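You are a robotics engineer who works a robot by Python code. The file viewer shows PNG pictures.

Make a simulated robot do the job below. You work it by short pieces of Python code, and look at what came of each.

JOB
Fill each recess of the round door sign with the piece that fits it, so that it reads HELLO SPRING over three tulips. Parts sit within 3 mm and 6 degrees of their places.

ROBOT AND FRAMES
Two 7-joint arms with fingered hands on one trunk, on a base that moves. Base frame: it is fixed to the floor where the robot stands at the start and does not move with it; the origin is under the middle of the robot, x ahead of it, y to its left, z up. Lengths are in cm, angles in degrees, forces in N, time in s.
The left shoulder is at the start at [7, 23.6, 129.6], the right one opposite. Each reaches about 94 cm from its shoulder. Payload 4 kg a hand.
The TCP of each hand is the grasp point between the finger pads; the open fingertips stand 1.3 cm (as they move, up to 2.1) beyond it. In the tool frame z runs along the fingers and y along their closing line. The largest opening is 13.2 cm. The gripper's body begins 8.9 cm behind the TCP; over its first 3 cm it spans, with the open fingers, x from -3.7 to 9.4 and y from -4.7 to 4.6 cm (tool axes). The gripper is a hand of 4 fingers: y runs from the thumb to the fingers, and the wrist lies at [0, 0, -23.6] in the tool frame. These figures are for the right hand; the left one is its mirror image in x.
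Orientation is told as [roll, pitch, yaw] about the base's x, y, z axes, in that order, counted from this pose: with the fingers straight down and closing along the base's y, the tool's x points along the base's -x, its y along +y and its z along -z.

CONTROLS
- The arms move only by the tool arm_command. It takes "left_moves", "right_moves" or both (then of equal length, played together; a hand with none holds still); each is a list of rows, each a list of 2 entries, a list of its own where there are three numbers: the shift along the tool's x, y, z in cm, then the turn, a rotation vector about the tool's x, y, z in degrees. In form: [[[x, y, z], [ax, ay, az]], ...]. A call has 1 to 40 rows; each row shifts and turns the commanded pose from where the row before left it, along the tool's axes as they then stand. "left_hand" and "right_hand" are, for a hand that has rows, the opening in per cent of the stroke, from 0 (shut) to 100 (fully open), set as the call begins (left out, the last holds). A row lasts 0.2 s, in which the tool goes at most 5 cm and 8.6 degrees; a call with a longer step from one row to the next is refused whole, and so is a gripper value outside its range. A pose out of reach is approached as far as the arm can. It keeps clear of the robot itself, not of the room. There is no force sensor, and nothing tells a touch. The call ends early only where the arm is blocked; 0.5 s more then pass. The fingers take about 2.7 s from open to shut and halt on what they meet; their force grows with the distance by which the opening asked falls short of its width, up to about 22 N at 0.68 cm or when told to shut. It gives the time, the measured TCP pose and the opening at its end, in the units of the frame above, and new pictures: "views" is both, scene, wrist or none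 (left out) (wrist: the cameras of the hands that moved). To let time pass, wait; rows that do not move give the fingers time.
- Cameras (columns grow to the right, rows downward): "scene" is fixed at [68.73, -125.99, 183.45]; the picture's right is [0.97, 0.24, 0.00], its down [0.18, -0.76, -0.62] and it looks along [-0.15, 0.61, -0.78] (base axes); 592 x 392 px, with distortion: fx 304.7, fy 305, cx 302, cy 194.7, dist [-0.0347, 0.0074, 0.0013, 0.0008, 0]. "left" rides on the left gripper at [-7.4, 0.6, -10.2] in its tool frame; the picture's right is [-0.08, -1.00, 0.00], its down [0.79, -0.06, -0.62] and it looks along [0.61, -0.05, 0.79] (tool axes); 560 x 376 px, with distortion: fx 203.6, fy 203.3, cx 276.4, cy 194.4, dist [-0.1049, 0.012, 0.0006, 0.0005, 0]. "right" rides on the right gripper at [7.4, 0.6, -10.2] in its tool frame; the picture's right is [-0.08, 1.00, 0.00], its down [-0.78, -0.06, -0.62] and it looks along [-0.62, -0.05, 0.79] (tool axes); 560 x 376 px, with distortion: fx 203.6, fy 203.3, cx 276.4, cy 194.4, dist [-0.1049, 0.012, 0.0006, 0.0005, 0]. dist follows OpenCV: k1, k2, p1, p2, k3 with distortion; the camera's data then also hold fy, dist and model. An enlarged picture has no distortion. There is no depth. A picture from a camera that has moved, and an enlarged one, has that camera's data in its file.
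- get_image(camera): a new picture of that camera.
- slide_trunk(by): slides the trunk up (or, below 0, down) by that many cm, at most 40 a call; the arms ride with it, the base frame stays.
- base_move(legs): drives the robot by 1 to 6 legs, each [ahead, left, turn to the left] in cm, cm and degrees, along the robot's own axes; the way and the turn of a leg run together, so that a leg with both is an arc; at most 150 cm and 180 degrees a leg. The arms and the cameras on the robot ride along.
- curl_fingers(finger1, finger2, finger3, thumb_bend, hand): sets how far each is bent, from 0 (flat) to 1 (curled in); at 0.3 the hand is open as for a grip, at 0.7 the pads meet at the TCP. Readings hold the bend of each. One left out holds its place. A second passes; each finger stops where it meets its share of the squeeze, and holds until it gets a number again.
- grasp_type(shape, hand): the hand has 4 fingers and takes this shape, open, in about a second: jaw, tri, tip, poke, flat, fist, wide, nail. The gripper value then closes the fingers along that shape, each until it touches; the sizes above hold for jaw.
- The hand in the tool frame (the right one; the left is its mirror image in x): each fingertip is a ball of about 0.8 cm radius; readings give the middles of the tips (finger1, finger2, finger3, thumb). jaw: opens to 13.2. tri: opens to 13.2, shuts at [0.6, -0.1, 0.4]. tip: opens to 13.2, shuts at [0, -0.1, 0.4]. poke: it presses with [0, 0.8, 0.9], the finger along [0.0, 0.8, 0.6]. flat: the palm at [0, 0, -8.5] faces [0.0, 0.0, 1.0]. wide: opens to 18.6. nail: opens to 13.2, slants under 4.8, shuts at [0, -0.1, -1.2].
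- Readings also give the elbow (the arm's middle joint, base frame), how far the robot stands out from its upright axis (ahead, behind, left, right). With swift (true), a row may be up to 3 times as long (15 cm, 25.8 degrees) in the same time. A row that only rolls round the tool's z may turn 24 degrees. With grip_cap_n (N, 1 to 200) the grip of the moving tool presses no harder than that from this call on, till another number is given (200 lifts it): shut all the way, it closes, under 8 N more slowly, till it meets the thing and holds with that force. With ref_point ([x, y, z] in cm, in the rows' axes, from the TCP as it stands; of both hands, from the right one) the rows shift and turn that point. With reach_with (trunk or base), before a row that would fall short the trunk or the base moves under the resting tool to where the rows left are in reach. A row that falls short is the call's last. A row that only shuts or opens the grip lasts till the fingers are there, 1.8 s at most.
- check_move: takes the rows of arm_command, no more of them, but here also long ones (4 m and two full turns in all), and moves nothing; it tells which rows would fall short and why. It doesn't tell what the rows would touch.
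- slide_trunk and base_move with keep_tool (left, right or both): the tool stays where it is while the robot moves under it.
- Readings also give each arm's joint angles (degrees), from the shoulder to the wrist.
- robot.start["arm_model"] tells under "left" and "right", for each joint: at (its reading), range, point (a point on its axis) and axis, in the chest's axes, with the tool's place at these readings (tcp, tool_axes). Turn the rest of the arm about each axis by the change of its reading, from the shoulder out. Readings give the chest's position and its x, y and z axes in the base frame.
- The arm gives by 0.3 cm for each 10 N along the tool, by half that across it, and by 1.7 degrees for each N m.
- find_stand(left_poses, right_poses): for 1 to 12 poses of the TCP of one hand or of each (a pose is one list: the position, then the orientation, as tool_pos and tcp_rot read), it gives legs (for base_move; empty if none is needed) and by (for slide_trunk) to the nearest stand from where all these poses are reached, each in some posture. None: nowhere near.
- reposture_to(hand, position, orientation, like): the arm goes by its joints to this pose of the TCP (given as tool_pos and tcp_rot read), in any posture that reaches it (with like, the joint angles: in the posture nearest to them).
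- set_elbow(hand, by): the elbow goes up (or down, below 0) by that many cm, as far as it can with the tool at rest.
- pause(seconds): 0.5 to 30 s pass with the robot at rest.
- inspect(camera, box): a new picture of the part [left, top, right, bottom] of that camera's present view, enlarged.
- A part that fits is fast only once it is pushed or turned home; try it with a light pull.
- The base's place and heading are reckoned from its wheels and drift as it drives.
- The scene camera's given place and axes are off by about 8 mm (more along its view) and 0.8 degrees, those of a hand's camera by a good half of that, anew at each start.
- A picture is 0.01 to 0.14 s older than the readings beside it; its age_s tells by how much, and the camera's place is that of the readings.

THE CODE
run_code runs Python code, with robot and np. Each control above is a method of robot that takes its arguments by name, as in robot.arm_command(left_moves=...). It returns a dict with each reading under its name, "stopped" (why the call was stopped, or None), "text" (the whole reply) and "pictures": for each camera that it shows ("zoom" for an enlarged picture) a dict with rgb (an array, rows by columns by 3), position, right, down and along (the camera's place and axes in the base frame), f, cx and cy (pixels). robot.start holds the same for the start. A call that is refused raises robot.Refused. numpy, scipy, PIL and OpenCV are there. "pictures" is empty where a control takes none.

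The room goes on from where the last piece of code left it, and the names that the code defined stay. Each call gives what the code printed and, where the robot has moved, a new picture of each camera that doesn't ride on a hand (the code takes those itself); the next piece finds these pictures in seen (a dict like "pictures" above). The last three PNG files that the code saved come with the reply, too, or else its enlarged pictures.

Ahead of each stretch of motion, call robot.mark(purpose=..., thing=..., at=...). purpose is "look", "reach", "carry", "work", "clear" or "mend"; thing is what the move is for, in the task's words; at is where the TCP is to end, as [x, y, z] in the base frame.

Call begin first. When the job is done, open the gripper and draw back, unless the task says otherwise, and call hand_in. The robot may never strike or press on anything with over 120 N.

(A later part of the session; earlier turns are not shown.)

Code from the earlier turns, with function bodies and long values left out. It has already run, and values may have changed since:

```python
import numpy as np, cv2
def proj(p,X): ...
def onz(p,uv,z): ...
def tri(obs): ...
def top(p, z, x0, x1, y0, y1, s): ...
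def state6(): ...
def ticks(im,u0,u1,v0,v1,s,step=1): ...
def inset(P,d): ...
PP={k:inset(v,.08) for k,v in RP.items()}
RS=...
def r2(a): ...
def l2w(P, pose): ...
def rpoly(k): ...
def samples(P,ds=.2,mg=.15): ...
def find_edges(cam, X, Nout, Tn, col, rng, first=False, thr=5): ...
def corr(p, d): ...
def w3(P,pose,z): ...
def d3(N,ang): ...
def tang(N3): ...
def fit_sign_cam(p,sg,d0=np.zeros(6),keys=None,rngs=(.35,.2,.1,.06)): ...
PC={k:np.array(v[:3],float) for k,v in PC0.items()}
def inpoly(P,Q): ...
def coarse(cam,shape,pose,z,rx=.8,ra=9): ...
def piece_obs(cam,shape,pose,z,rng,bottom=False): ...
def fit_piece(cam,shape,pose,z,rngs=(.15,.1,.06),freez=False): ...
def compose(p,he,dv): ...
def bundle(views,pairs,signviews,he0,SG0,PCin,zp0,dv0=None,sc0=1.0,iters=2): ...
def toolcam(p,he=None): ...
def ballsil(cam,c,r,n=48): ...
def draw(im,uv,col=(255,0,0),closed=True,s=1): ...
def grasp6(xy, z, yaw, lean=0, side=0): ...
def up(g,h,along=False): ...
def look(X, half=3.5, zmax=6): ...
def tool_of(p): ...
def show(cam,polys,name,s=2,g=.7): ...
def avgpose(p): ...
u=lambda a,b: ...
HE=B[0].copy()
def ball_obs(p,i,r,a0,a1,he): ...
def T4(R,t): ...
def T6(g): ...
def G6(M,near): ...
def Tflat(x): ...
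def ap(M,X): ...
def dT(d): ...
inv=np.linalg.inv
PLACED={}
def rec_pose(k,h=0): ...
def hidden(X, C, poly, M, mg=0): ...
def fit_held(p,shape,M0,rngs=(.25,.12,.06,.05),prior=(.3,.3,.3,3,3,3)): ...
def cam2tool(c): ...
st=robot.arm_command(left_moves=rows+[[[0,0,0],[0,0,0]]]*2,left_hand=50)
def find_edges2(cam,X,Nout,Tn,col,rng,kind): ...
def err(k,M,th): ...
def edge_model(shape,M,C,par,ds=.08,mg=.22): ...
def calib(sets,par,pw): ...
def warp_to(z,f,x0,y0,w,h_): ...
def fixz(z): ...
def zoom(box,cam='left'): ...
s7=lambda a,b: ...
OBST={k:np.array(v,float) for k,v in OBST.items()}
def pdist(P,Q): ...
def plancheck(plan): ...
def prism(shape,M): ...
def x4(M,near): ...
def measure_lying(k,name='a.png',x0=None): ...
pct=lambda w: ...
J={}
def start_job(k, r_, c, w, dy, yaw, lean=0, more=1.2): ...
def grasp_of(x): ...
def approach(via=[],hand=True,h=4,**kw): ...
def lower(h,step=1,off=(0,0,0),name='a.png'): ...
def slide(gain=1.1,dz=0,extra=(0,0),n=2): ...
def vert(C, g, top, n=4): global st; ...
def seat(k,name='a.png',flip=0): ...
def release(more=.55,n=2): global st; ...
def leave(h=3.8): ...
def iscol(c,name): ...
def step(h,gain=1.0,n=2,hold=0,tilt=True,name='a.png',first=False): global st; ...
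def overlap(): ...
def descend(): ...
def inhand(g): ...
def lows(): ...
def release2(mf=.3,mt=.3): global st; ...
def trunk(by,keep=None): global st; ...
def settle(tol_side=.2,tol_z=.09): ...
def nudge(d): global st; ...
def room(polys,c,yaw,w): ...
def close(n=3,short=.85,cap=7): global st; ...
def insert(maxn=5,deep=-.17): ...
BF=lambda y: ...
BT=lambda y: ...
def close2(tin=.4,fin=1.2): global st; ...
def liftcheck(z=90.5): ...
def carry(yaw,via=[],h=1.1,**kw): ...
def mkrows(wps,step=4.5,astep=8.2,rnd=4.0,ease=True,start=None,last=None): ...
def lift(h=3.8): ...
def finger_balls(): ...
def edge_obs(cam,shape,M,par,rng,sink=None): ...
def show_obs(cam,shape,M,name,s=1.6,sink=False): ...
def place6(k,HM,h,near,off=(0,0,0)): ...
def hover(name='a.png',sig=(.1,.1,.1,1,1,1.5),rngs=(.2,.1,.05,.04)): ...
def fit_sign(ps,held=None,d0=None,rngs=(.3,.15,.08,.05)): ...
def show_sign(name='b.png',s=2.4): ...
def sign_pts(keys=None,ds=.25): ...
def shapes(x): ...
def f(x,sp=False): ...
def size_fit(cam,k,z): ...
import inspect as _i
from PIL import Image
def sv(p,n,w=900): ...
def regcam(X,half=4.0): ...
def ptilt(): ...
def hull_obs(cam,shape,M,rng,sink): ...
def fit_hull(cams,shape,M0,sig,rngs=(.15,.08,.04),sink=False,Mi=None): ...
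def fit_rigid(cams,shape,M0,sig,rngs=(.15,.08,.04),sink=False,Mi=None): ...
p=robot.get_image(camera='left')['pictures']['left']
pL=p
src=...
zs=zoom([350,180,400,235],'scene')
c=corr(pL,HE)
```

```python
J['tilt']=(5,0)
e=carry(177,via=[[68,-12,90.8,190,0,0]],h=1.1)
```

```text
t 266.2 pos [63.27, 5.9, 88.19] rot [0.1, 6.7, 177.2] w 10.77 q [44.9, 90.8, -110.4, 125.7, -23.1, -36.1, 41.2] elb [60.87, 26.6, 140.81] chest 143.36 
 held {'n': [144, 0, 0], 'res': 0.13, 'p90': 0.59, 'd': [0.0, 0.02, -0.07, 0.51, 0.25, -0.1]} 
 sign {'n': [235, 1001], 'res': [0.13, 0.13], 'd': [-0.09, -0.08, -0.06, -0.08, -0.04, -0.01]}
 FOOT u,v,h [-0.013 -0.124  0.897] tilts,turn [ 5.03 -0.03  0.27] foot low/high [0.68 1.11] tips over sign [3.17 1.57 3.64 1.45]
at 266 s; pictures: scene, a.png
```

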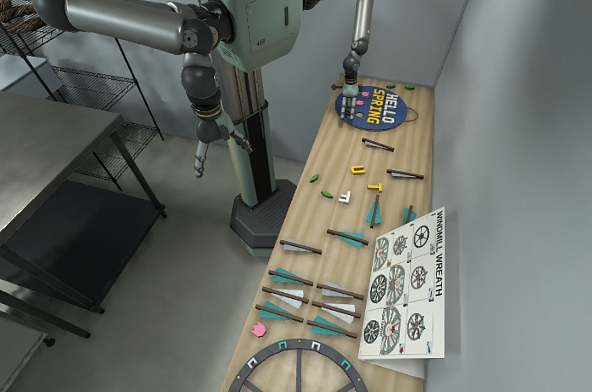

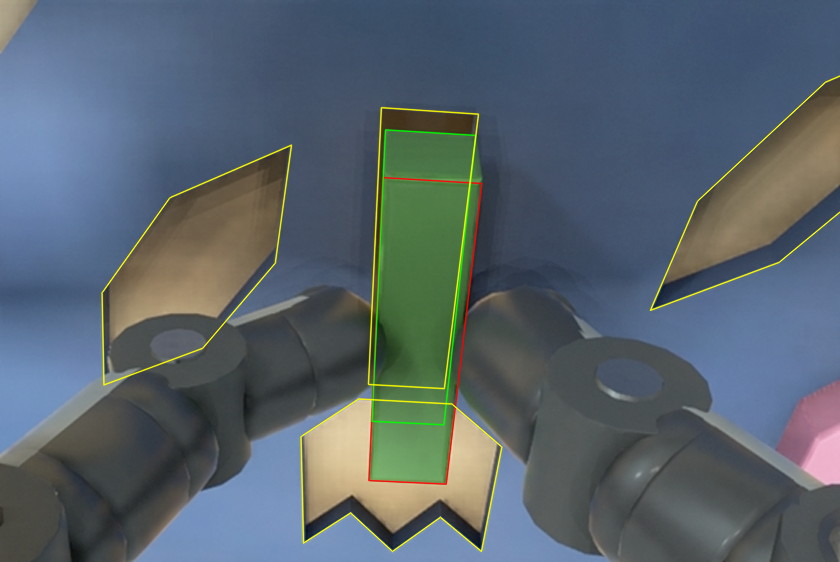

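```python
e=step(.36,gain=.8,first=True,hold=1)
```

```text
t 267.1 pos [63.42, 5.87, 87.61] rot [0.0, 6.7, 176.7] w 10.77 q [44.6, 89.8, -110.5, 124.7, -22.5, -35.9, 40.7] elb [61.27, 26.29, 140.63] chest 143.36 
 held {'n': [144, 0, 0], 'res': 0.17, 'p90': 0.96, 'd': [-0.0, -0.0, 0.01, -0.28, 0.04, -0.01]} 
 sign {'n': [175, 954], 'res': [0.12, 0.13], 'd': [-0.05, -0.17, -0.17, 0.07, 0.09, -0.09]}
 FOOT u,v,h [ 0.073 -0.04   0.338] tilts,turn [ 4.71  0.03 -0.19] foot low/high [0.13 0.54] tips over sign [2.6  1.   3.06 0.88]
 cmd [ 0.099 -0.015 -0.537 -0.273  0.014  0.032] did [ 0.091 -0.091 -0.571 -0.459 -0.01   0.048] worst overlap 0.016
at 267 s; pictures: scene, a.png
```

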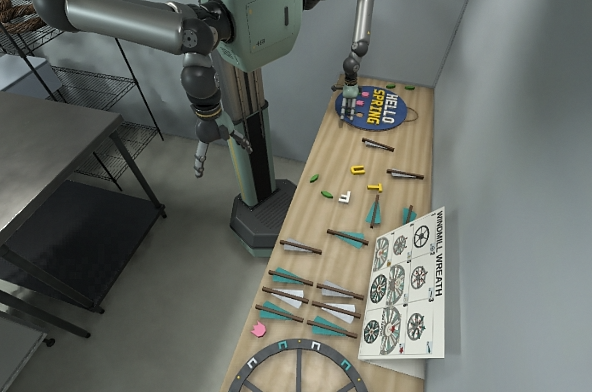

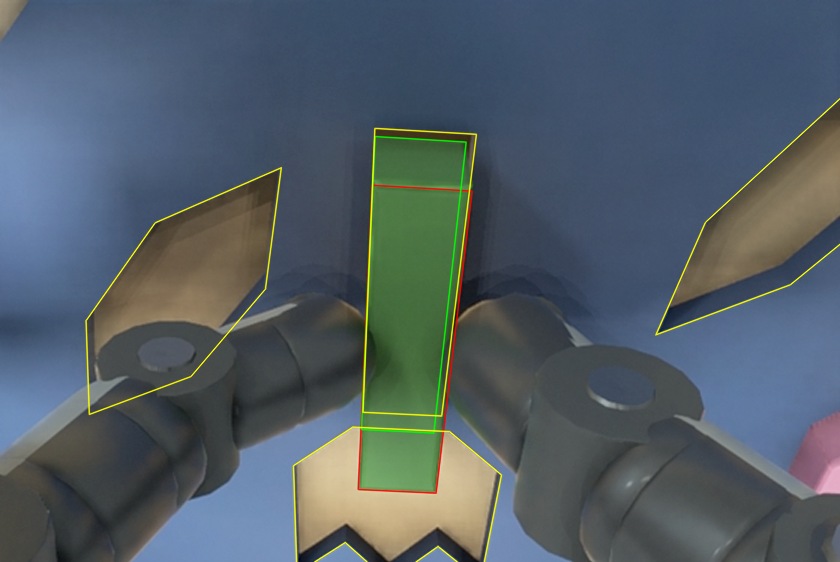

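```python
e=step(-.03,gain=.9,n=1,hold=1,tilt=False,first=True)
if overlap()<-.015 and lows()[0]<-.06: release2(.3,.3)
```

```text
t 268.2 pos [63.35, 5.74, 87.41] rot [0.1, 6.7, 176.7] w 10.86 q [44.4, 89.4, -110.6, 124.3, -22.2, -36.0, 40.7] elb [61.36, 26.01, 140.48] chest 143.36 
 held {'n': [101, 0, 0], 'res': 0.69, 'p90': 1.28, 'd': [-0.12, 0.01, 0.01, 0.29, 0.35, -1.16]} 
 sign {'n': [155, 995], 'res': [0.13, 0.13], 'd': [-0.04, -0.17, -0.13, 0.02, -0.02, -0.04]}
 FOOT u,v,h [ 0.024 -0.014  0.08 ] tilts,turn [ 5.    0.43 -1.37] foot low/high [-0.14  0.3 ] tips over sign [2.33 0.91 2.79 0.56]
 cmd [ 0.039  0.064 -0.368  0.193  0.022 -0.001] did [ 0.004 -0.081 -0.27  -0.037 -0.006 -0.   ] worst overlap 0.018
at 268 s; pictures: scene, a.png
```

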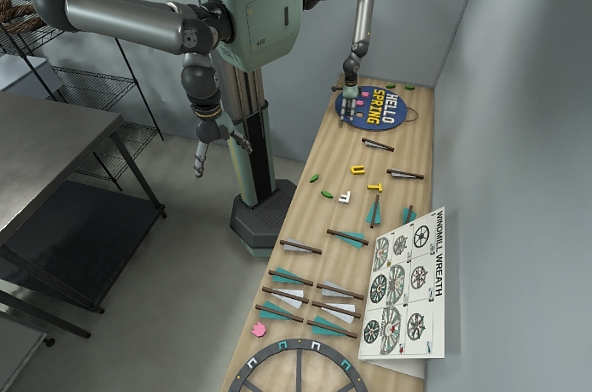

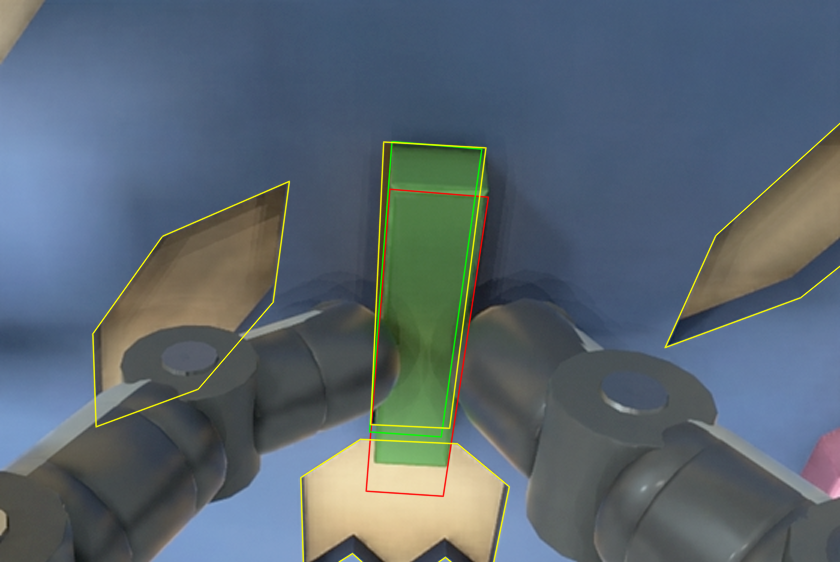

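```python
print(st['left_fingertips'],st['left_bend'])
release2(.3,.3)
```

```text
[[-2.3, 10.47, -1.45], [-0.06, 0.93, 0.24], [2.28, 10.36, -1.39], [-0.05, -1.56, 0.42]] [0.0, 0.7, 0.0, 0.67]
tips [[-0.06, 0.93, 0.24], [-0.05, -1.56, 0.42]] -> 1.46 -2.09
t 269.2 pos [63.36, 5.76, 87.39] rot [0.0, 6.7, 176.7] w 11.39 q [44.4, 89.3, -110.6, 124.3, -22.2, -36.0, 40.7] elb [61.36, 26.01, 140.48] chest 143.36 
[[-0.01, 1.46, 0.57], [-0.08, -2.14, 0.32]]
 seat S3 [-0.04  -0.105 -0.339] [-0.61 -0.06  0.07] foot heights -0.37 -0.31 {'n': [166, 0, 0], 'res': 0.41, 'p90': 2.08, 'd': [-0.04, -0.09, -0.34, -0.61, -0.06, 0.07]} {'n': [168, 941], 'res': [0.14, 0.13], 'd': [-0.03, -0.18, -0.12, -0.0, -0.03, -0.04]}
SEATED
at 269 s; pictures: scene, a.png
```

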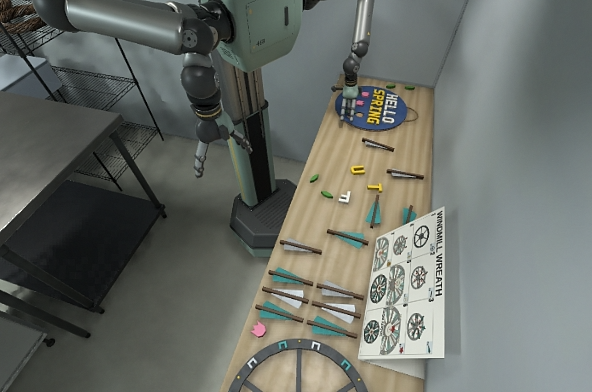

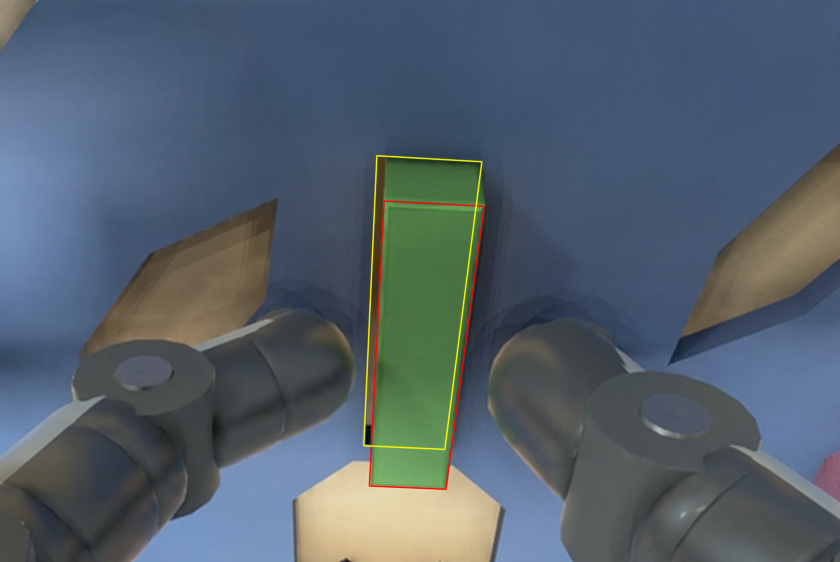

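```python
def clear3(r_,c,dy,w=1.70,op=.15,hb=1.2,others=None,side=0):
    rp=rec_pose(r_); yaw=rp[2]+dy; a=np.radians(yaw); ty=np.array([-np.sin(a),np.cos(a)]); cc=l2w([c],rp)[0]; out=[]
    for sg,r,ph in((1,.8,55),(-1,.97,42)):
        d=np.r_[sg*ty*np.sin(np.radians(ph)),np.cos(np.radians(ph))]; b=np.r_[cc+sg*ty*(w/2+r+op),hb]; best=(9,'')
        for t,rr in((0,r),(.4,r),(.8,r+.02),(1.3,r+.05),(2.1,r+.25)):
            q=b+d*t
            for k in (others or PLACED):
                if k==r_: continue
                dd=max(pdist(l2w(inset(PP[RS[k][0]],-.023),rec_pose(k)),q[None,:2])[0],0); cl=np.hypot(dd,max(q[2]-.98,0))-rr
                if cl<best[0]: best=(round(float(cl),2),k)
        out.append(best)
    return out
for r_ in('F3','F4','F2','F1'):
    for dy in(0,180):
        print(r_,dy,[(v,clear3(r_,(0,v),dy)) for v in(0,.3,.6)])
```

```text
F3 0 [(0, [(0.18, 'S2'), (1.69, 'S3')]), (0.3, [(0.26, 'S2'), (1.48, 'S3')]), (0.6, [(0.34, 'S2'), (1.3, 'S3')])]
F3 180 [(0, [(1.6, 'S3'), (0.08, 'S2')]), (0.3, [(1.38, 'S3'), (0.19, 'S2')]), (0.6, [(1.17, 'S3'), (0.3, 'S2')])]
F4 0 [(0, [(0.32, 'S3'), (3.66, 'S3')]), (0.3, [(0.43, 'S3'), (3.83, 'S3')]), (0.6, [(0.54, 'S3'), (4.0, 'S3')])]
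F4 180 [(0, [(3.69, 'S3'), (0.27, 'S3')]), (0.3, [(3.86, 'S3'), (0.4, 'S3')]), (0.6, [(4.03, 'S3'), (0.55, 'S3')])]
F2 0 [(0, [(1.61, 'S1'), (0.08, 'S2')]), (0.3, [(1.38, 'S1'), (0.19, 'S2')]), (0.6, [(1.18, 'S1'), (0.31, 'S2')])]
F2 180 [(0, [(0.19, 'S2'), (1.69, 'S1')]), (0.3, [(0.26, 'S2'), (1.49, 'S1')]), (0.6, [(0.35, 'S2'), (1.3, 'S1')])]
F1 0 [(0, [(3.7, 'S1'), (0.27, 'S1')]), (0.3, [(3.87, 'S1'), (0.41, 'S1')]), (0.6, [(4.04, 'S1'), (0.46, 'T1')])]
F1 180 [(0, [(0.33, 'S1'), (3.67, 'S1')]), (0.3, [(0.4, 'T1'), (3.84, 'S1')]), (0.6, [(0.39, 'T1'), (4.01, 'S1')])]
at 269 s; pictures: none, as the robot has not moved
```

```python
plancheck([('Fb','F3',(0,.4),1.7,180),('Fa','F4',(0,-.4),1.7,0)])
HG=1.33
start_job('Fb','F3',(0,.4),1.70,180,163); J['side']=-1
approach(via=[leave(3.8),[66,-14,91.2,172,0,0]],rnd=2.5)
```

```text
Fb F3 yaw 163 145 pick [('F', 4.65), ('F', 3.84), ('b5', 5.56)] place [('S3', 1.6), ('S2', -0.07), ('S3', 1.57)]
Fa F4 yaw 60 -38 pick [('F', 15.6), ('F', 10.41), ('U', 19.59)] place [('S3', -0.21), ('S3', 3.56), ('T2', -0.17)]
t 273.4 pos [61.85, -49.15, 89.43] rot [0.8, 0.4, 163.4] w 2.78 q [68.0, -0.3, -100.3, 67.9, -71.2, -16.8, 82.2] elb [67.64, -22.55, 130.02] chest 143.35 
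piece Fb [ 61.42 -49.01 -17.15  85.33] {'n': [153, 0, 0], 'res': 0.21, 'p90': 1.06, 'd': [0.0, -0.03, -0.06, 0.01, 0.16, 0.09]} tool [ 61.88 -49.13  89.45 163.43  -0.88  -0.05]
move [-0.09 -0.01 -3.77 -0.58 -0.08  0.34] bend [0.0, 0.61, 0.03, 0.62]
at 273 s; pictures: scene, a.png
```

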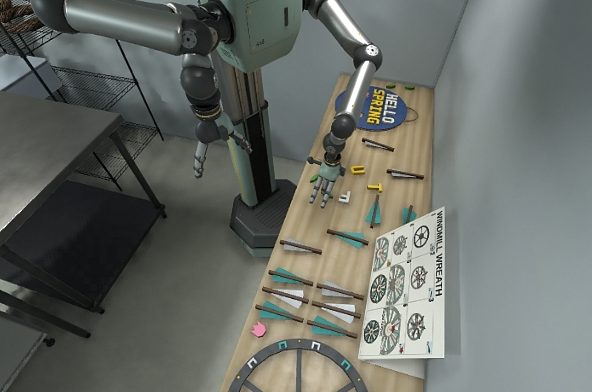

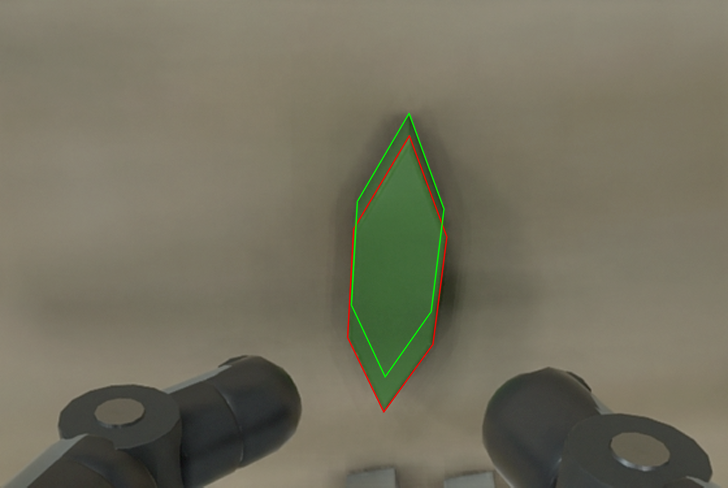

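```python
descend(); settle()
close2(.4,1.0)
liftcheck(); ptilt()
```

```text
t 274.4 pos [61.77, -49.12, 85.7] rot [0.9, -0.3, 163.0] w 2.78 q [64.7, -2.0, -102.4, 61.6, -66.7, -16.5, 77.1] elb [66.05, -22.61, 127.96] chest 143.35 
piece Fb [ 61.45 -49.05 -17.05  85.32] {'n': [136, 0, 0], 'res': 0.28, 'p90': 2.52, 'd': [-0.0, -0.02, -0.07, 0.04, 0.14, 0.2]} tool [ 61.83 -49.12  85.65 162.99  -0.74   0.56]
left to go [-0.01 -0.07  0.02 -0.04 -0.21 -0.26]
t 275.6 pos [61.78, -49.12, 85.72] rot [1.0, -0.2, 163.0] w 10.91 q [64.7, -1.9, -102.4, 61.7, -66.7, -16.6, 77.2] elb [66.05, -22.61, 127.96] chest 143.35 
[[0.0, 1.73, 0.7], [0.0, -1.67, 0.45]]
in hand {'n': [134, 0, 0], 'res': 0.21, 'p90': 1.3, 'd': [0.1, 0.01, 0.02, 0.12, 0.93, -0.55]} ball middles over foot [1.09 1.23] gap 1.66 [0.0, 0.64, 0.08, 0.67]
Traceback (most recent call last):
  File "code152", line 3, in <module>
    close2(.4,1.0)
    ~~~~~~^^^^^^^^
  File "code81", line 5, in close2
    st=robot.curl_fingers(finger1=0,finger2=BF(c[1]+J['w']/2+.8-fin),finger3=0,thumb_bend=BT(c[1]-J['w']/2-.97+tin),hand='left'); brief(st); print(np.array(st['left_fingertips'])[[1,3]].tolist()); inhand(J['T'])
                                                                                                                                                                                                     ~~~~~~^^^^^^^^
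  File "code63", line 7, in inhand
    assert J['w']-.8<w<J['w']-.05 and i['res']<.8
           ^^^^^^^^^^^^^^^^^^^^^^^^^^^^^^^^^^^^^^
AssertionError
at 276 s; pictures: scene, b.png
```

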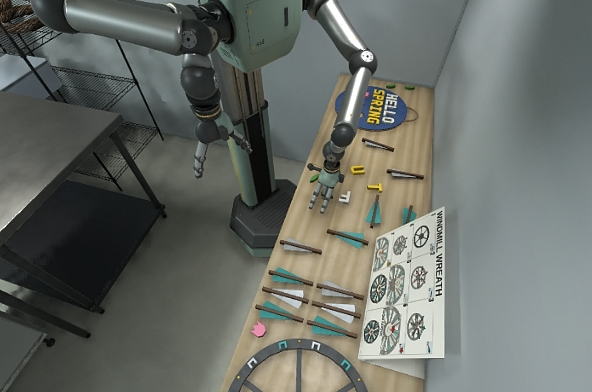

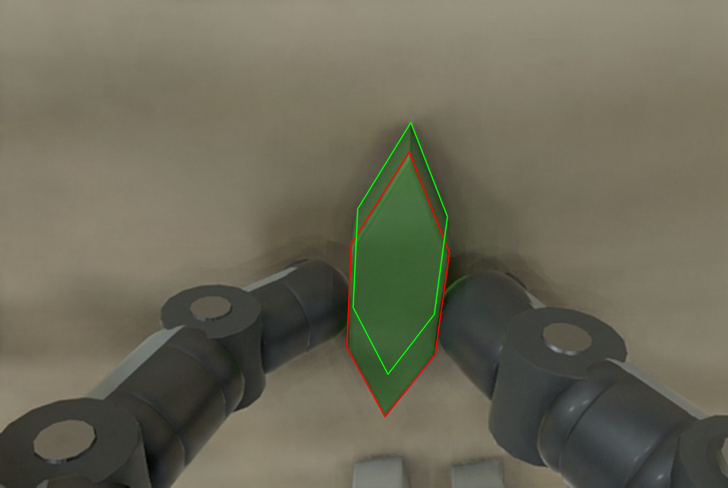

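```python
r=robot.get_image(camera='left'); print([k for k in r]); print(r.get('left_fingertips'),r.get('left_bend'))
M=T6(state6())@J['HM']; p=look(M[:3,3]-[0,0,.2],2.2); sv(p,'a.png')
c=ap(inv(T6(J['T'])),np.r_[l2w([J['c']],J['x'][:3])[0],J['x'][3]][None])[0]; print(c,BF(c[1]+J['w']/2+.8-1),BT(c[1]-J['w']/2-.97+.4))
```

```text
['stopped', 'text', 'taken', 'pictures']
None None
[0.01538436 0.04427645 0.33419756] 0.7066077215696133 0.6776701769053806
at 276 s; pictures: a.png
```

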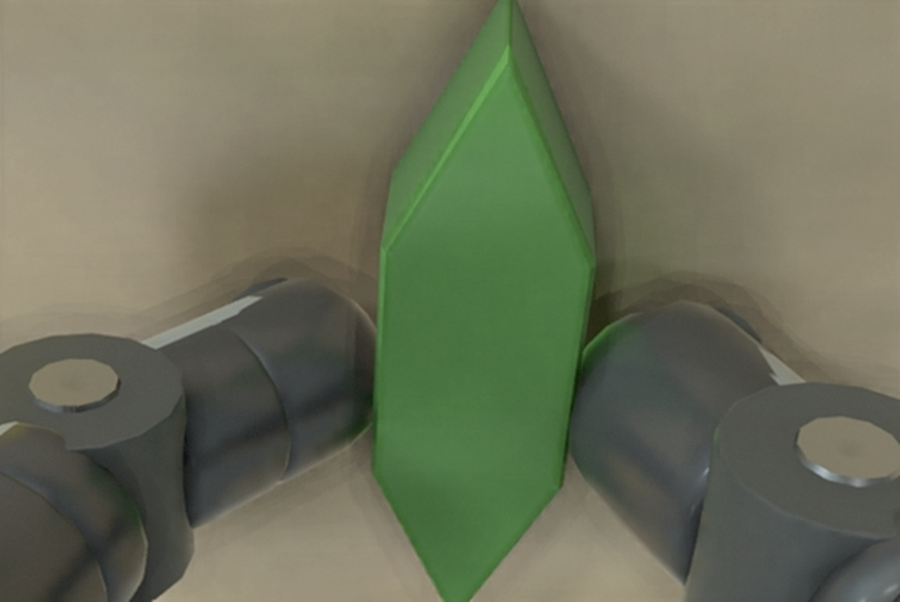

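```python
exec(_i.getsource(inhand).replace("w<J['w']-.05","w<J['w']+.05"))
liftcheck(); ptilt(); print(st['left_fingertips'],st['left_bend'])
```

```text
t 276.8 pos [61.72, -49.14, 90.51] rot [1.0, -0.2, 163.0] w 10.68 q [69.0, 0.5, -100.1, 70.0, -71.9, -16.0, 83.0] elb [68.27, -21.96, 130.35] chest 143.44 
lifted {'n': [139, 0, 0], 'res': 0.17, 'p90': 0.39, 'd': [0.15, 0.01, 0.01, -0.94, 4.52, -0.07]}
tilt of piece about its u, v [-0.7  5.3] ball middles over foot [1.14 1.29]
[[-2.26, 10.54, -1.43], [0.07, 1.74, 0.76], [2.25, 9.64, -0.66], [-0.02, -1.35, 0.26]] [0.0, 0.63, 0.07, 0.67]
at 277 s; pictures: scene, b.png
```

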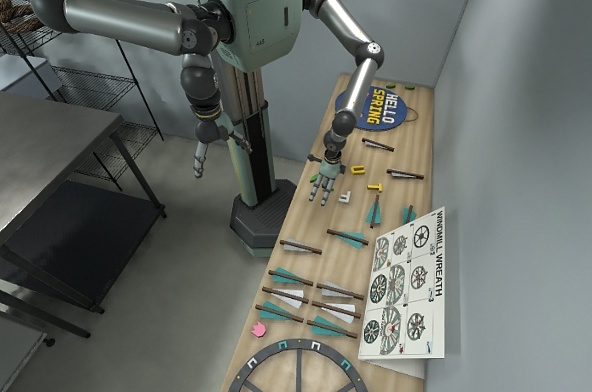

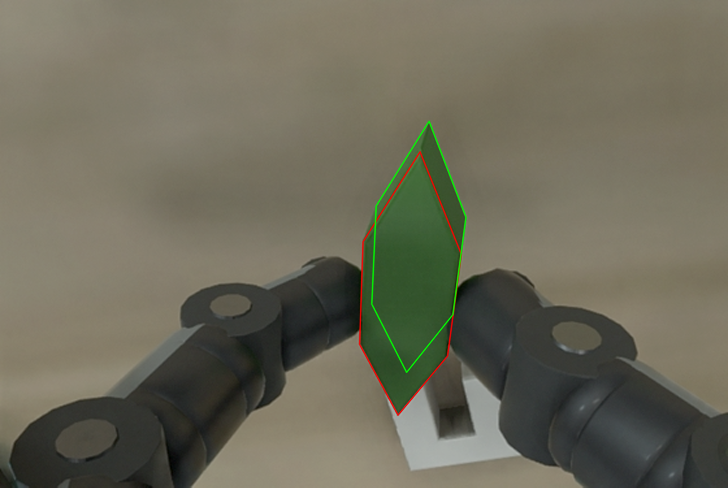

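```python
J['tilt']=(5.5,0)
print(place6('F3',J['HM'],1.1,145).round(2))
e=carry(145,via=[[67,-12,90.8,153,0,0]],h=1.25)
```

```text
[ 62.11  11.55  88.25 145.8   -8.62  -1.36]
t 281.3 pos [62.47, 11.59, 88.34] rot [6.3, 5.7, 146.2] w 10.66 q [51.3, 100.9, -119.7, 119.0, -17.2, -13.7, -2.0] elb [56.5, 28.79, 144.23] chest 143.0 
 held {'n': [133, 0, 0], 'res': 0.19, 'p90': 1.48, 'd': [0.01, -0.03, 0.0, 1.05, 0.56, 0.14]} 
 sign {'n': [219, 886], 'res': [0.17, 0.11], 'd': [-0.12, -0.13, -0.1, -0.04, -0.05, 0.02]}
 FOOT u,v,h [-0.177  0.187  1.233] tilts,turn [6.44 0.72 0.15] foot low/high [0.92 1.54] tips over sign [4.48 1.6  4.08 1.58]
at 281 s; pictures: scene, a.png
```

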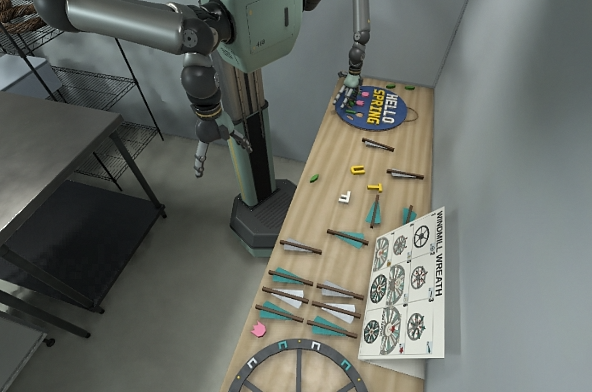

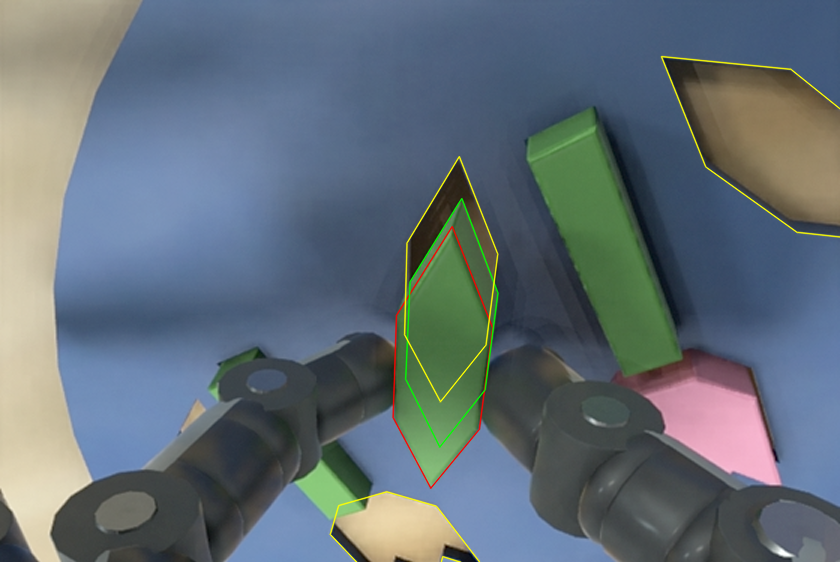

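```python
J['tilt']=(6.2,.5)
e=step(.45,gain=.7,first=True,hold=1)
```

```text
t 282.3 pos [62.41, 11.54, 87.68] rot [6.5, 5.5, 145.9] w 10.66 q [50.8, 99.6, -120.3, 117.7, -16.5, -13.1, -2.0] elb [57.42, 28.44, 143.59] chest 143.0 
 held {'n': [127, 0, 0], 'res': 0.19, 'p90': 1.48, 'd': [-0.0, -0.03, 0.02, 0.48, 0.22, -0.05]} 
 sign {'n': [181, 854], 'res': [0.2, 0.12], 'd': [-0.19, -0.09, -0.06, 0.05, -0.01, 0.08]}
 FOOT u,v,h [-0.107 -0.019  0.502] tilts,turn [ 6.5   0.54 -0.18] foot low/high [0.19 0.81] tips over sign [3.81 0.86 3.38 0.82]
 cmd [-0.171 -0.028 -0.785 -0.141 -0.041  0.345] did [-0.179  0.038 -0.75  -0.266 -0.08   0.613] worst overlap 0.047
at 282 s; pictures: scene, a.png
```

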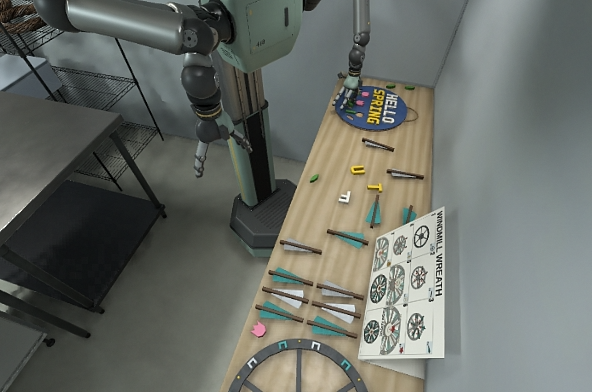

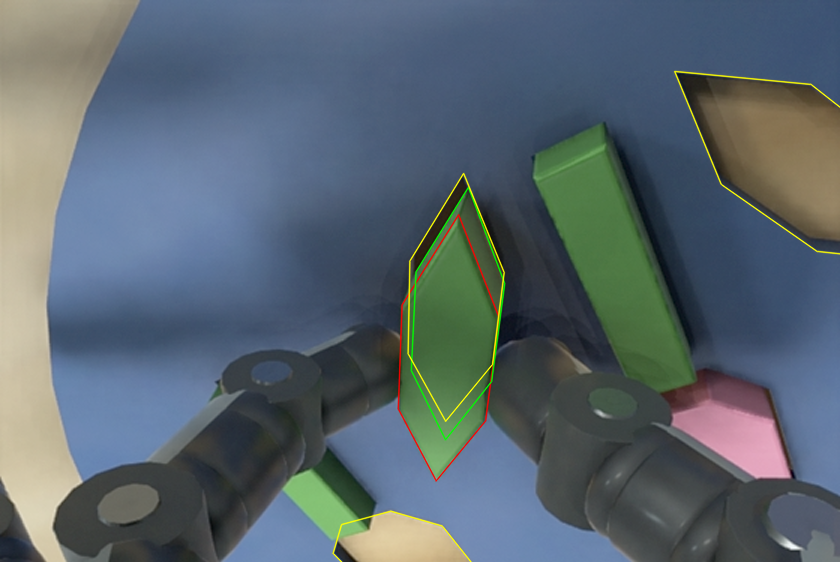

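```python
e=step(.06,gain=.95,n=1,hold=1,tilt=False,first=True)
if overlap()<-.015 and lows()[0]<-.1: release2(.3,.15)
```

```text
t 283.4 pos [62.3, 11.65, 87.21] rot [6.7, 5.5, 145.8] w 10.8 q [50.5, 98.7, -120.7, 117.1, -15.6, -13.1, -1.9] elb [57.37, 28.6, 143.71] chest 143.01 
 held {'n': [152, 0, 0], 'res': 0.47, 'p90': 2.4, 'd': [-0.17, 0.08, -0.08, -0.34, -4.67, 1.23]} 
 sign {'n': [156, 828], 'res': [0.18, 0.12], 'd': [-0.19, -0.12, -0.05, 0.16, 0.04, -0.02]}
 FOOT u,v,h [-0.045  0.008  0.035] tilts,turn [ 6.16 -4.22  0.78] foot low/high [-0.26  0.33] tips over sign [3.42 0.46 2.98 0.27]
 cmd [-0.042 -0.093 -0.442  0.175  0.002 -0.026] did [-0.106 -0.064 -0.397 -0.01  -0.024  0.005] worst overlap 0.013
at 284 s; pictures: scene, a.png
```

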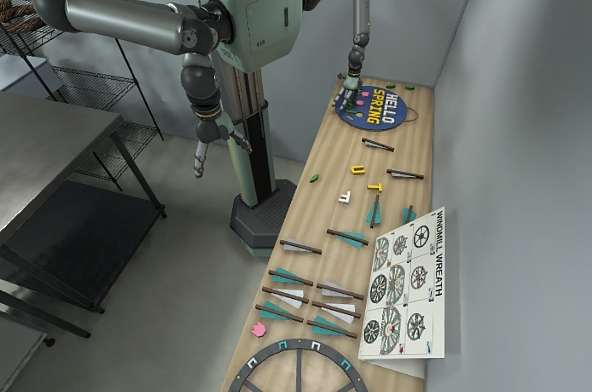

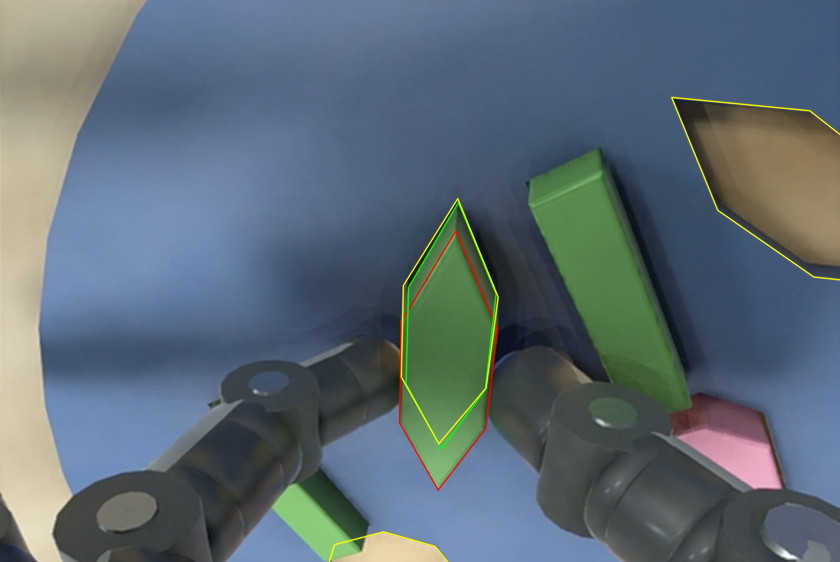

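```python
release2(.3,.1)
```

```text
tips [[0.07, 1.74, 0.76], [0.03, -1.59, 0.39]] -> 2.11 -1.76
t 285.0 pos [62.3, 11.76, 87.19] rot [6.4, 5.5, 145.8] w 11.14 q [50.5, 98.9, -120.6, 117.2, -15.8, -13.3, -1.9] elb [57.33, 28.55, 143.71] chest 143.01 
[[0.07, 1.85, 0.69], [0.01, -1.72, 0.27]]
 seat F3 [-0.039  0.003 -0.494] [ 1.33 -1.04  0.04] foot heights -0.56 -0.43 {'n': [103, 0, 0], 'res': 0.25, 'p90': 2.14, 'd': [-0.07, -0.03, -0.3, 1.33, -1.04, 0.04]} {'n': [183, 863], 'res': [0.2, 0.13], 'd': [-0.15, -0.09, -0.16, -0.06, -0.03, 0.0]}
SEATED
at 285 s; pictures: scene, a.png
```

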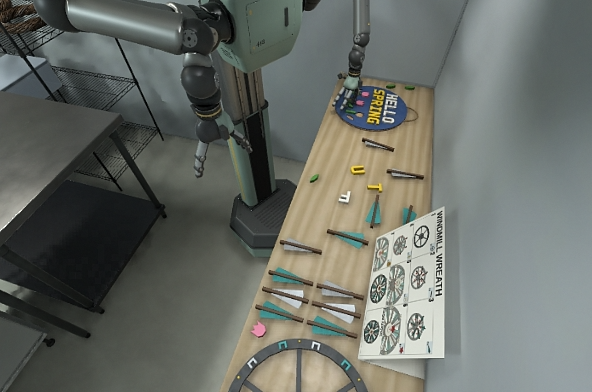

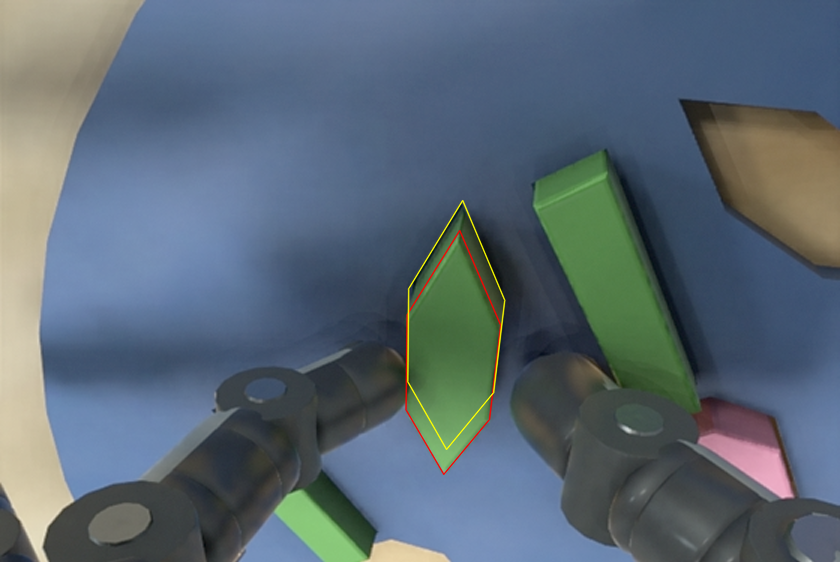

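```python
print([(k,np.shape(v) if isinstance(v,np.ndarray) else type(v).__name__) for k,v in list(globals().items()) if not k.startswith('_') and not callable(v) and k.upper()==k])
zs=zoom([228,290,310,360],'scene'); 
im=top(zs,85.39,42,64,-114,-90,36); Image.fromarray(im).save('a.png')
x,sc=coarse(zs,'tulip',np.r_[onz(zs,proj(zs,np.array([[50,-104,85.39]]))[0],85.39)[0][:2],0],85.39,rx=1.5,ra=180); print(x,sc)
```

```text
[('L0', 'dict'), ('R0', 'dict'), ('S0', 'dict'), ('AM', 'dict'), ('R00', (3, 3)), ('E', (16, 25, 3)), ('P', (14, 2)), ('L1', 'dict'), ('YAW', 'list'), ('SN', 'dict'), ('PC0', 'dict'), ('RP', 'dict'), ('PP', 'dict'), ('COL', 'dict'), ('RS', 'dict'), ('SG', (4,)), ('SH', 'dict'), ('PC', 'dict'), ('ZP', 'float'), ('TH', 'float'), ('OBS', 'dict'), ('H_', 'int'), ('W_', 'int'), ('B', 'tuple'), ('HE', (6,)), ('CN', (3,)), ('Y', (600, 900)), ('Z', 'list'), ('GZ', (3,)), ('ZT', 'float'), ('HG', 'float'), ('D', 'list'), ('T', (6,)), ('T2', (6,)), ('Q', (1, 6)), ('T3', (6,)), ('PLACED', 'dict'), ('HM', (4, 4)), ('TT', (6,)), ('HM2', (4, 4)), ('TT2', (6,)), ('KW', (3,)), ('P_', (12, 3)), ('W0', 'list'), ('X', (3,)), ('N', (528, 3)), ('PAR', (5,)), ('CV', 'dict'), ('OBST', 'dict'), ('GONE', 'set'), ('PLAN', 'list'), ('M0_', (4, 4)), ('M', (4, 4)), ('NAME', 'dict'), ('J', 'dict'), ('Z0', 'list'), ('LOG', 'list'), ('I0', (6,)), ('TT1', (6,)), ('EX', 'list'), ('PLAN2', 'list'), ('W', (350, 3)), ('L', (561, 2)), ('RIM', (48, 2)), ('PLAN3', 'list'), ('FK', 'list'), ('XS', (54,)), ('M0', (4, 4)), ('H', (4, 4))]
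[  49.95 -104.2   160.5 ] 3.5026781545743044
at 285 s; pictures: a.png
```

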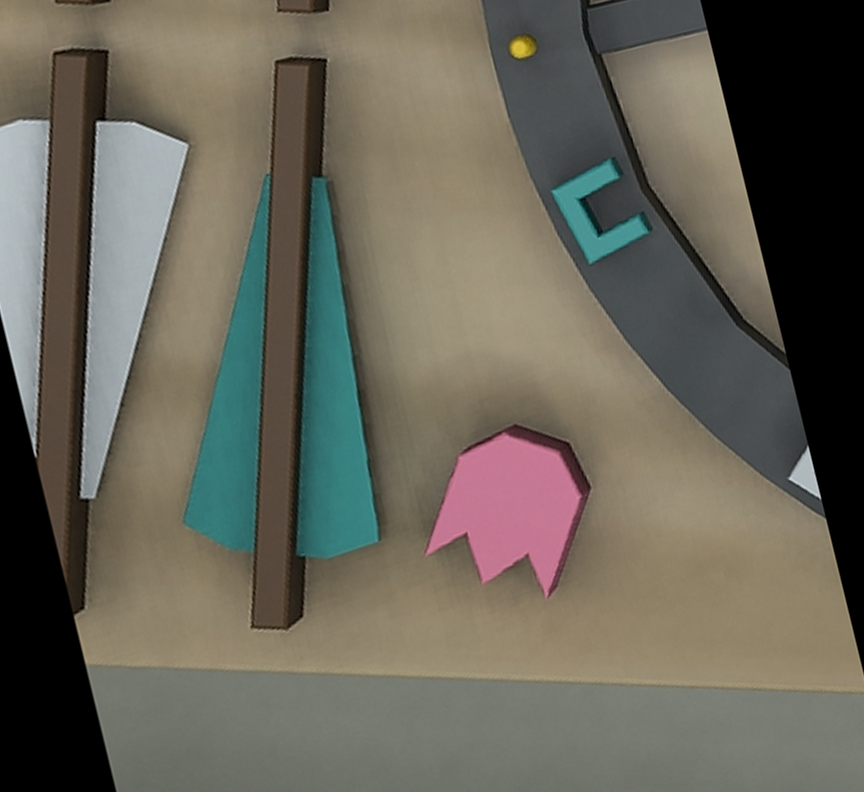

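```python
PC['Tc']=np.array([49.95,-104.2,160.5])
HG=1.40
start_job('Fa','F4',(0,-.35),1.70,0,60); J['side']=-3; J['flip']=180
approach(via=[leave(3.8),[65,-12,91.2,108,0,0]],rnd=2.5)
```

```text
t 289.5 pos [54.5, -42.41, 89.79] rot [2.5, 0.1, 60.2] w 2.91 q [69.6, 4.6, -106.7, 89.6, -71.4, -17.8, -3.7] elb [69.28, -19.99, 130.17] chest 143.38 
piece Fa [ 54.5  -41.7   59.95  85.29] {'n': [158, 0, 0], 'res': 0.26, 'p90': 0.49, 'd': [0.02, 0.01, -0.1, 0.02, -0.06, -0.39]} tool [ 54.47 -42.36  89.74  60.18   1.15   2.23]
move [-0.16  0.36 -4.03 -0.23  0.35  0.37] bend [0.0, 0.61, 0.01, 0.62]
at 290 s; pictures: scene, a.png
```

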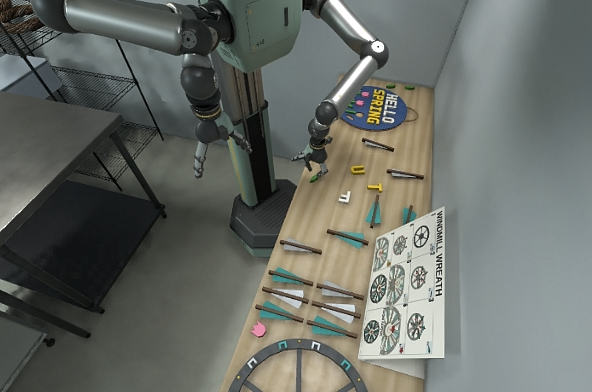

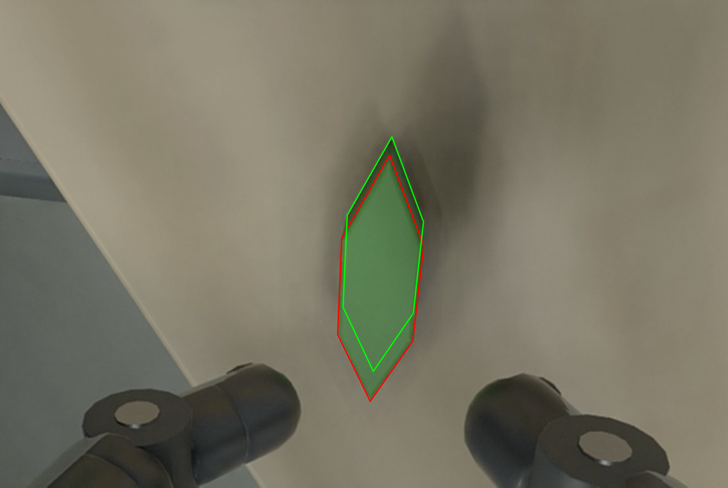

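```python
HG=1.43
descend(); settle()
close2(.45,1.0)
liftcheck(); ptilt(); print(st['left_fingertips'],st['left_bend'])
```

```text
t 290.7 pos [54.34, -41.95, 85.87] rot [3.4, 0.0, 60.3] w 2.91 q [66.1, 3.6, -109.1, 83.9, -67.3, -18.4, -8.3] elb [68.57, -19.71, 128.4] chest 143.38 
piece Fa [ 54.52 -41.71  60.06  85.35] {'n': [165, 0, 0], 'res': 0.3, 'p90': 0.63, 'd': [0.03, 0.05, -0.04, 0.04, -0.11, -0.41]} tool [ 54.33 -41.96  85.89  60.28   1.63   2.94]
left to go [ 0.01 -0.05 -0.08 -0.22 -0.13 -0.34]
t 292.0 pos [54.37, -41.95, 85.9] rot [3.4, 0.0, 60.3] w 10.89 q [66.1, 3.7, -109.1, 84.0, -67.3, -18.5, -8.3] elb [68.57, -19.71, 128.4] chest 143.38 
[[-0.04, 1.7, 0.66], [0.03, -1.49, 0.43]]
in hand {'n': [133, 0, 0], 'res': 0.24, 'p90': 0.63, 'd': [-0.23, -0.02, -0.04, -0.02, -0.17, -1.19]} ball middles over foot [1.43 1.47] gap 1.45 [0.0, 0.64, 0.03, 0.67]
t 293.0 pos [54.45, -42.02, 90.79] rot [3.2, 0.0, 59.8] w 10.7 q [71.2, 4.8, -107.1, 91.2, -71.7, -16.1, -2.6] elb [69.95, -19.79, 131.55] chest 143.41 
lifted {'n': [135, 0, 0], 'res': 0.08, 'p90': 0.23, 'd': [-0.07, -0.03, -0.0, -0.14, -4.28, 0.22]}
tilt of piece about its u, v [-0.1 -4.6] ball middles over foot [1.55 1.51]
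[[-2.27, 10.56, -1.39], [-0.04, 1.7, 0.66], [2.27, 10.1, -1.16], [0.05, -1.46, 0.26]] [0.0, 0.64, 0.03, 0.67]
at 293 s; pictures: scene, b.png
```

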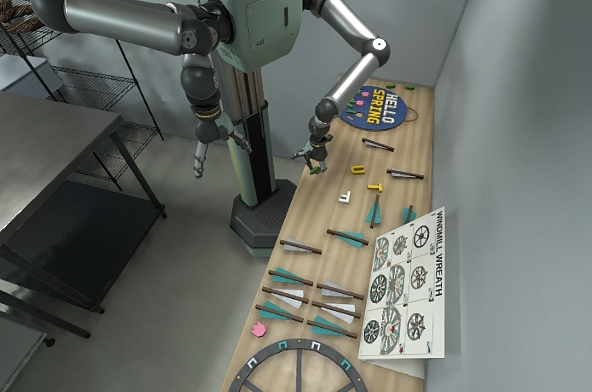

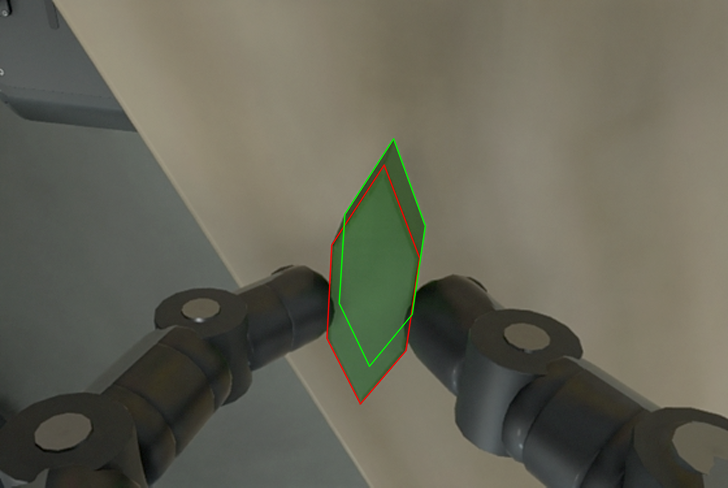

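```python
J['tilt']=(4,0)
print(place6('F4',J['HM'],1.1,142).round(2))
e=carry(142,via=[[64,-16,90.8,108,0,0]],h=1.2)
```

```text
[ 64.07   2.44  88.51 143.4   -8.59   1.65]
t 296.4 pos [63.83, 2.71, 88.35] rot [7.7, 3.6, 143.9] w 10.7 q [54.7, 89.8, -114.3, 121.1, -28.8, -19.7, 10.0] elb [61.61, 26.17, 140.74] chest 143.5 
 held {'n': [131, 0, 0], 'res': 0.14, 'p90': 0.87, 'd': [-0.01, 0.04, -0.01, -0.66, -0.86, 0.17]} 
 sign {'n': [95, 467], 'res': [0.14, 0.09], 'd': [-0.08, -0.14, -0.11, -0.01, -0.05, 0.03]}
 FOOT u,v,h [ 0.089 -0.475  0.958] tilts,turn [4.55 1.04 0.44] foot low/high [0.74 1.18] tips over sign [4.79 1.72 4.8  1.53]
at 296 s; pictures: scene, a.png
```

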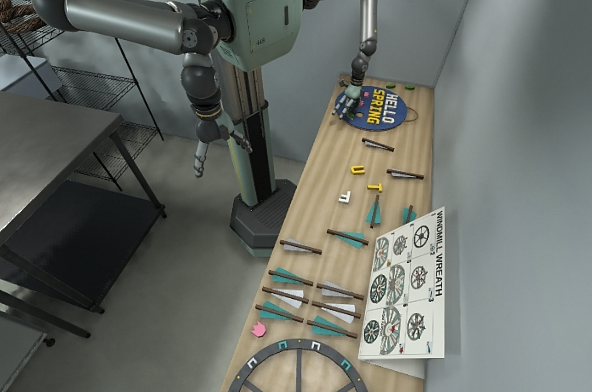

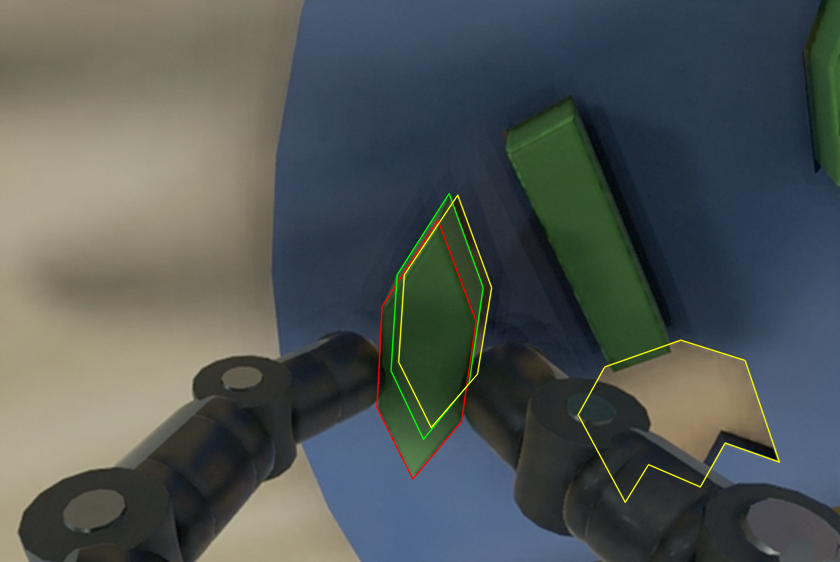

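```python
J['tilt']=(4.4,.6)
e=step(.38,gain=.88,first=True,hold=1)
```

```text
t 298.1 pos [64.33, 2.2, 87.9] rot [8.2, 3.4, 143.4] w 10.7 q [54.7, 88.3, -113.9, 119.5, -29.5, -18.7, 10.3] elb [62.33, 25.3, 140.42] chest 143.5 
 held {'n': [121, 0, 0], 'res': 0.21, 'p90': 0.76, 'd': [0.0, -0.0, -0.0, -0.01, -0.04, 0.06]} 
 sign {'n': [88, 316], 'res': [0.17, 0.11], 'd': [-0.13, -0.05, -0.1, -0.07, 0.03, 0.02]}
 FOOT u,v,h [0.082 0.125 0.419] tilts,turn [4.2  0.65 0.03] foot low/high [0.22 0.62] tips over sign [4.34 1.2  4.31 0.98]
 cmd [ 0.392 -0.187 -0.581 -0.433 -0.226  0.443] did [ 0.496 -0.359 -0.538 -0.456 -0.091  0.607] worst overlap 0.064
at 298 s; pictures: scene, a.png
```

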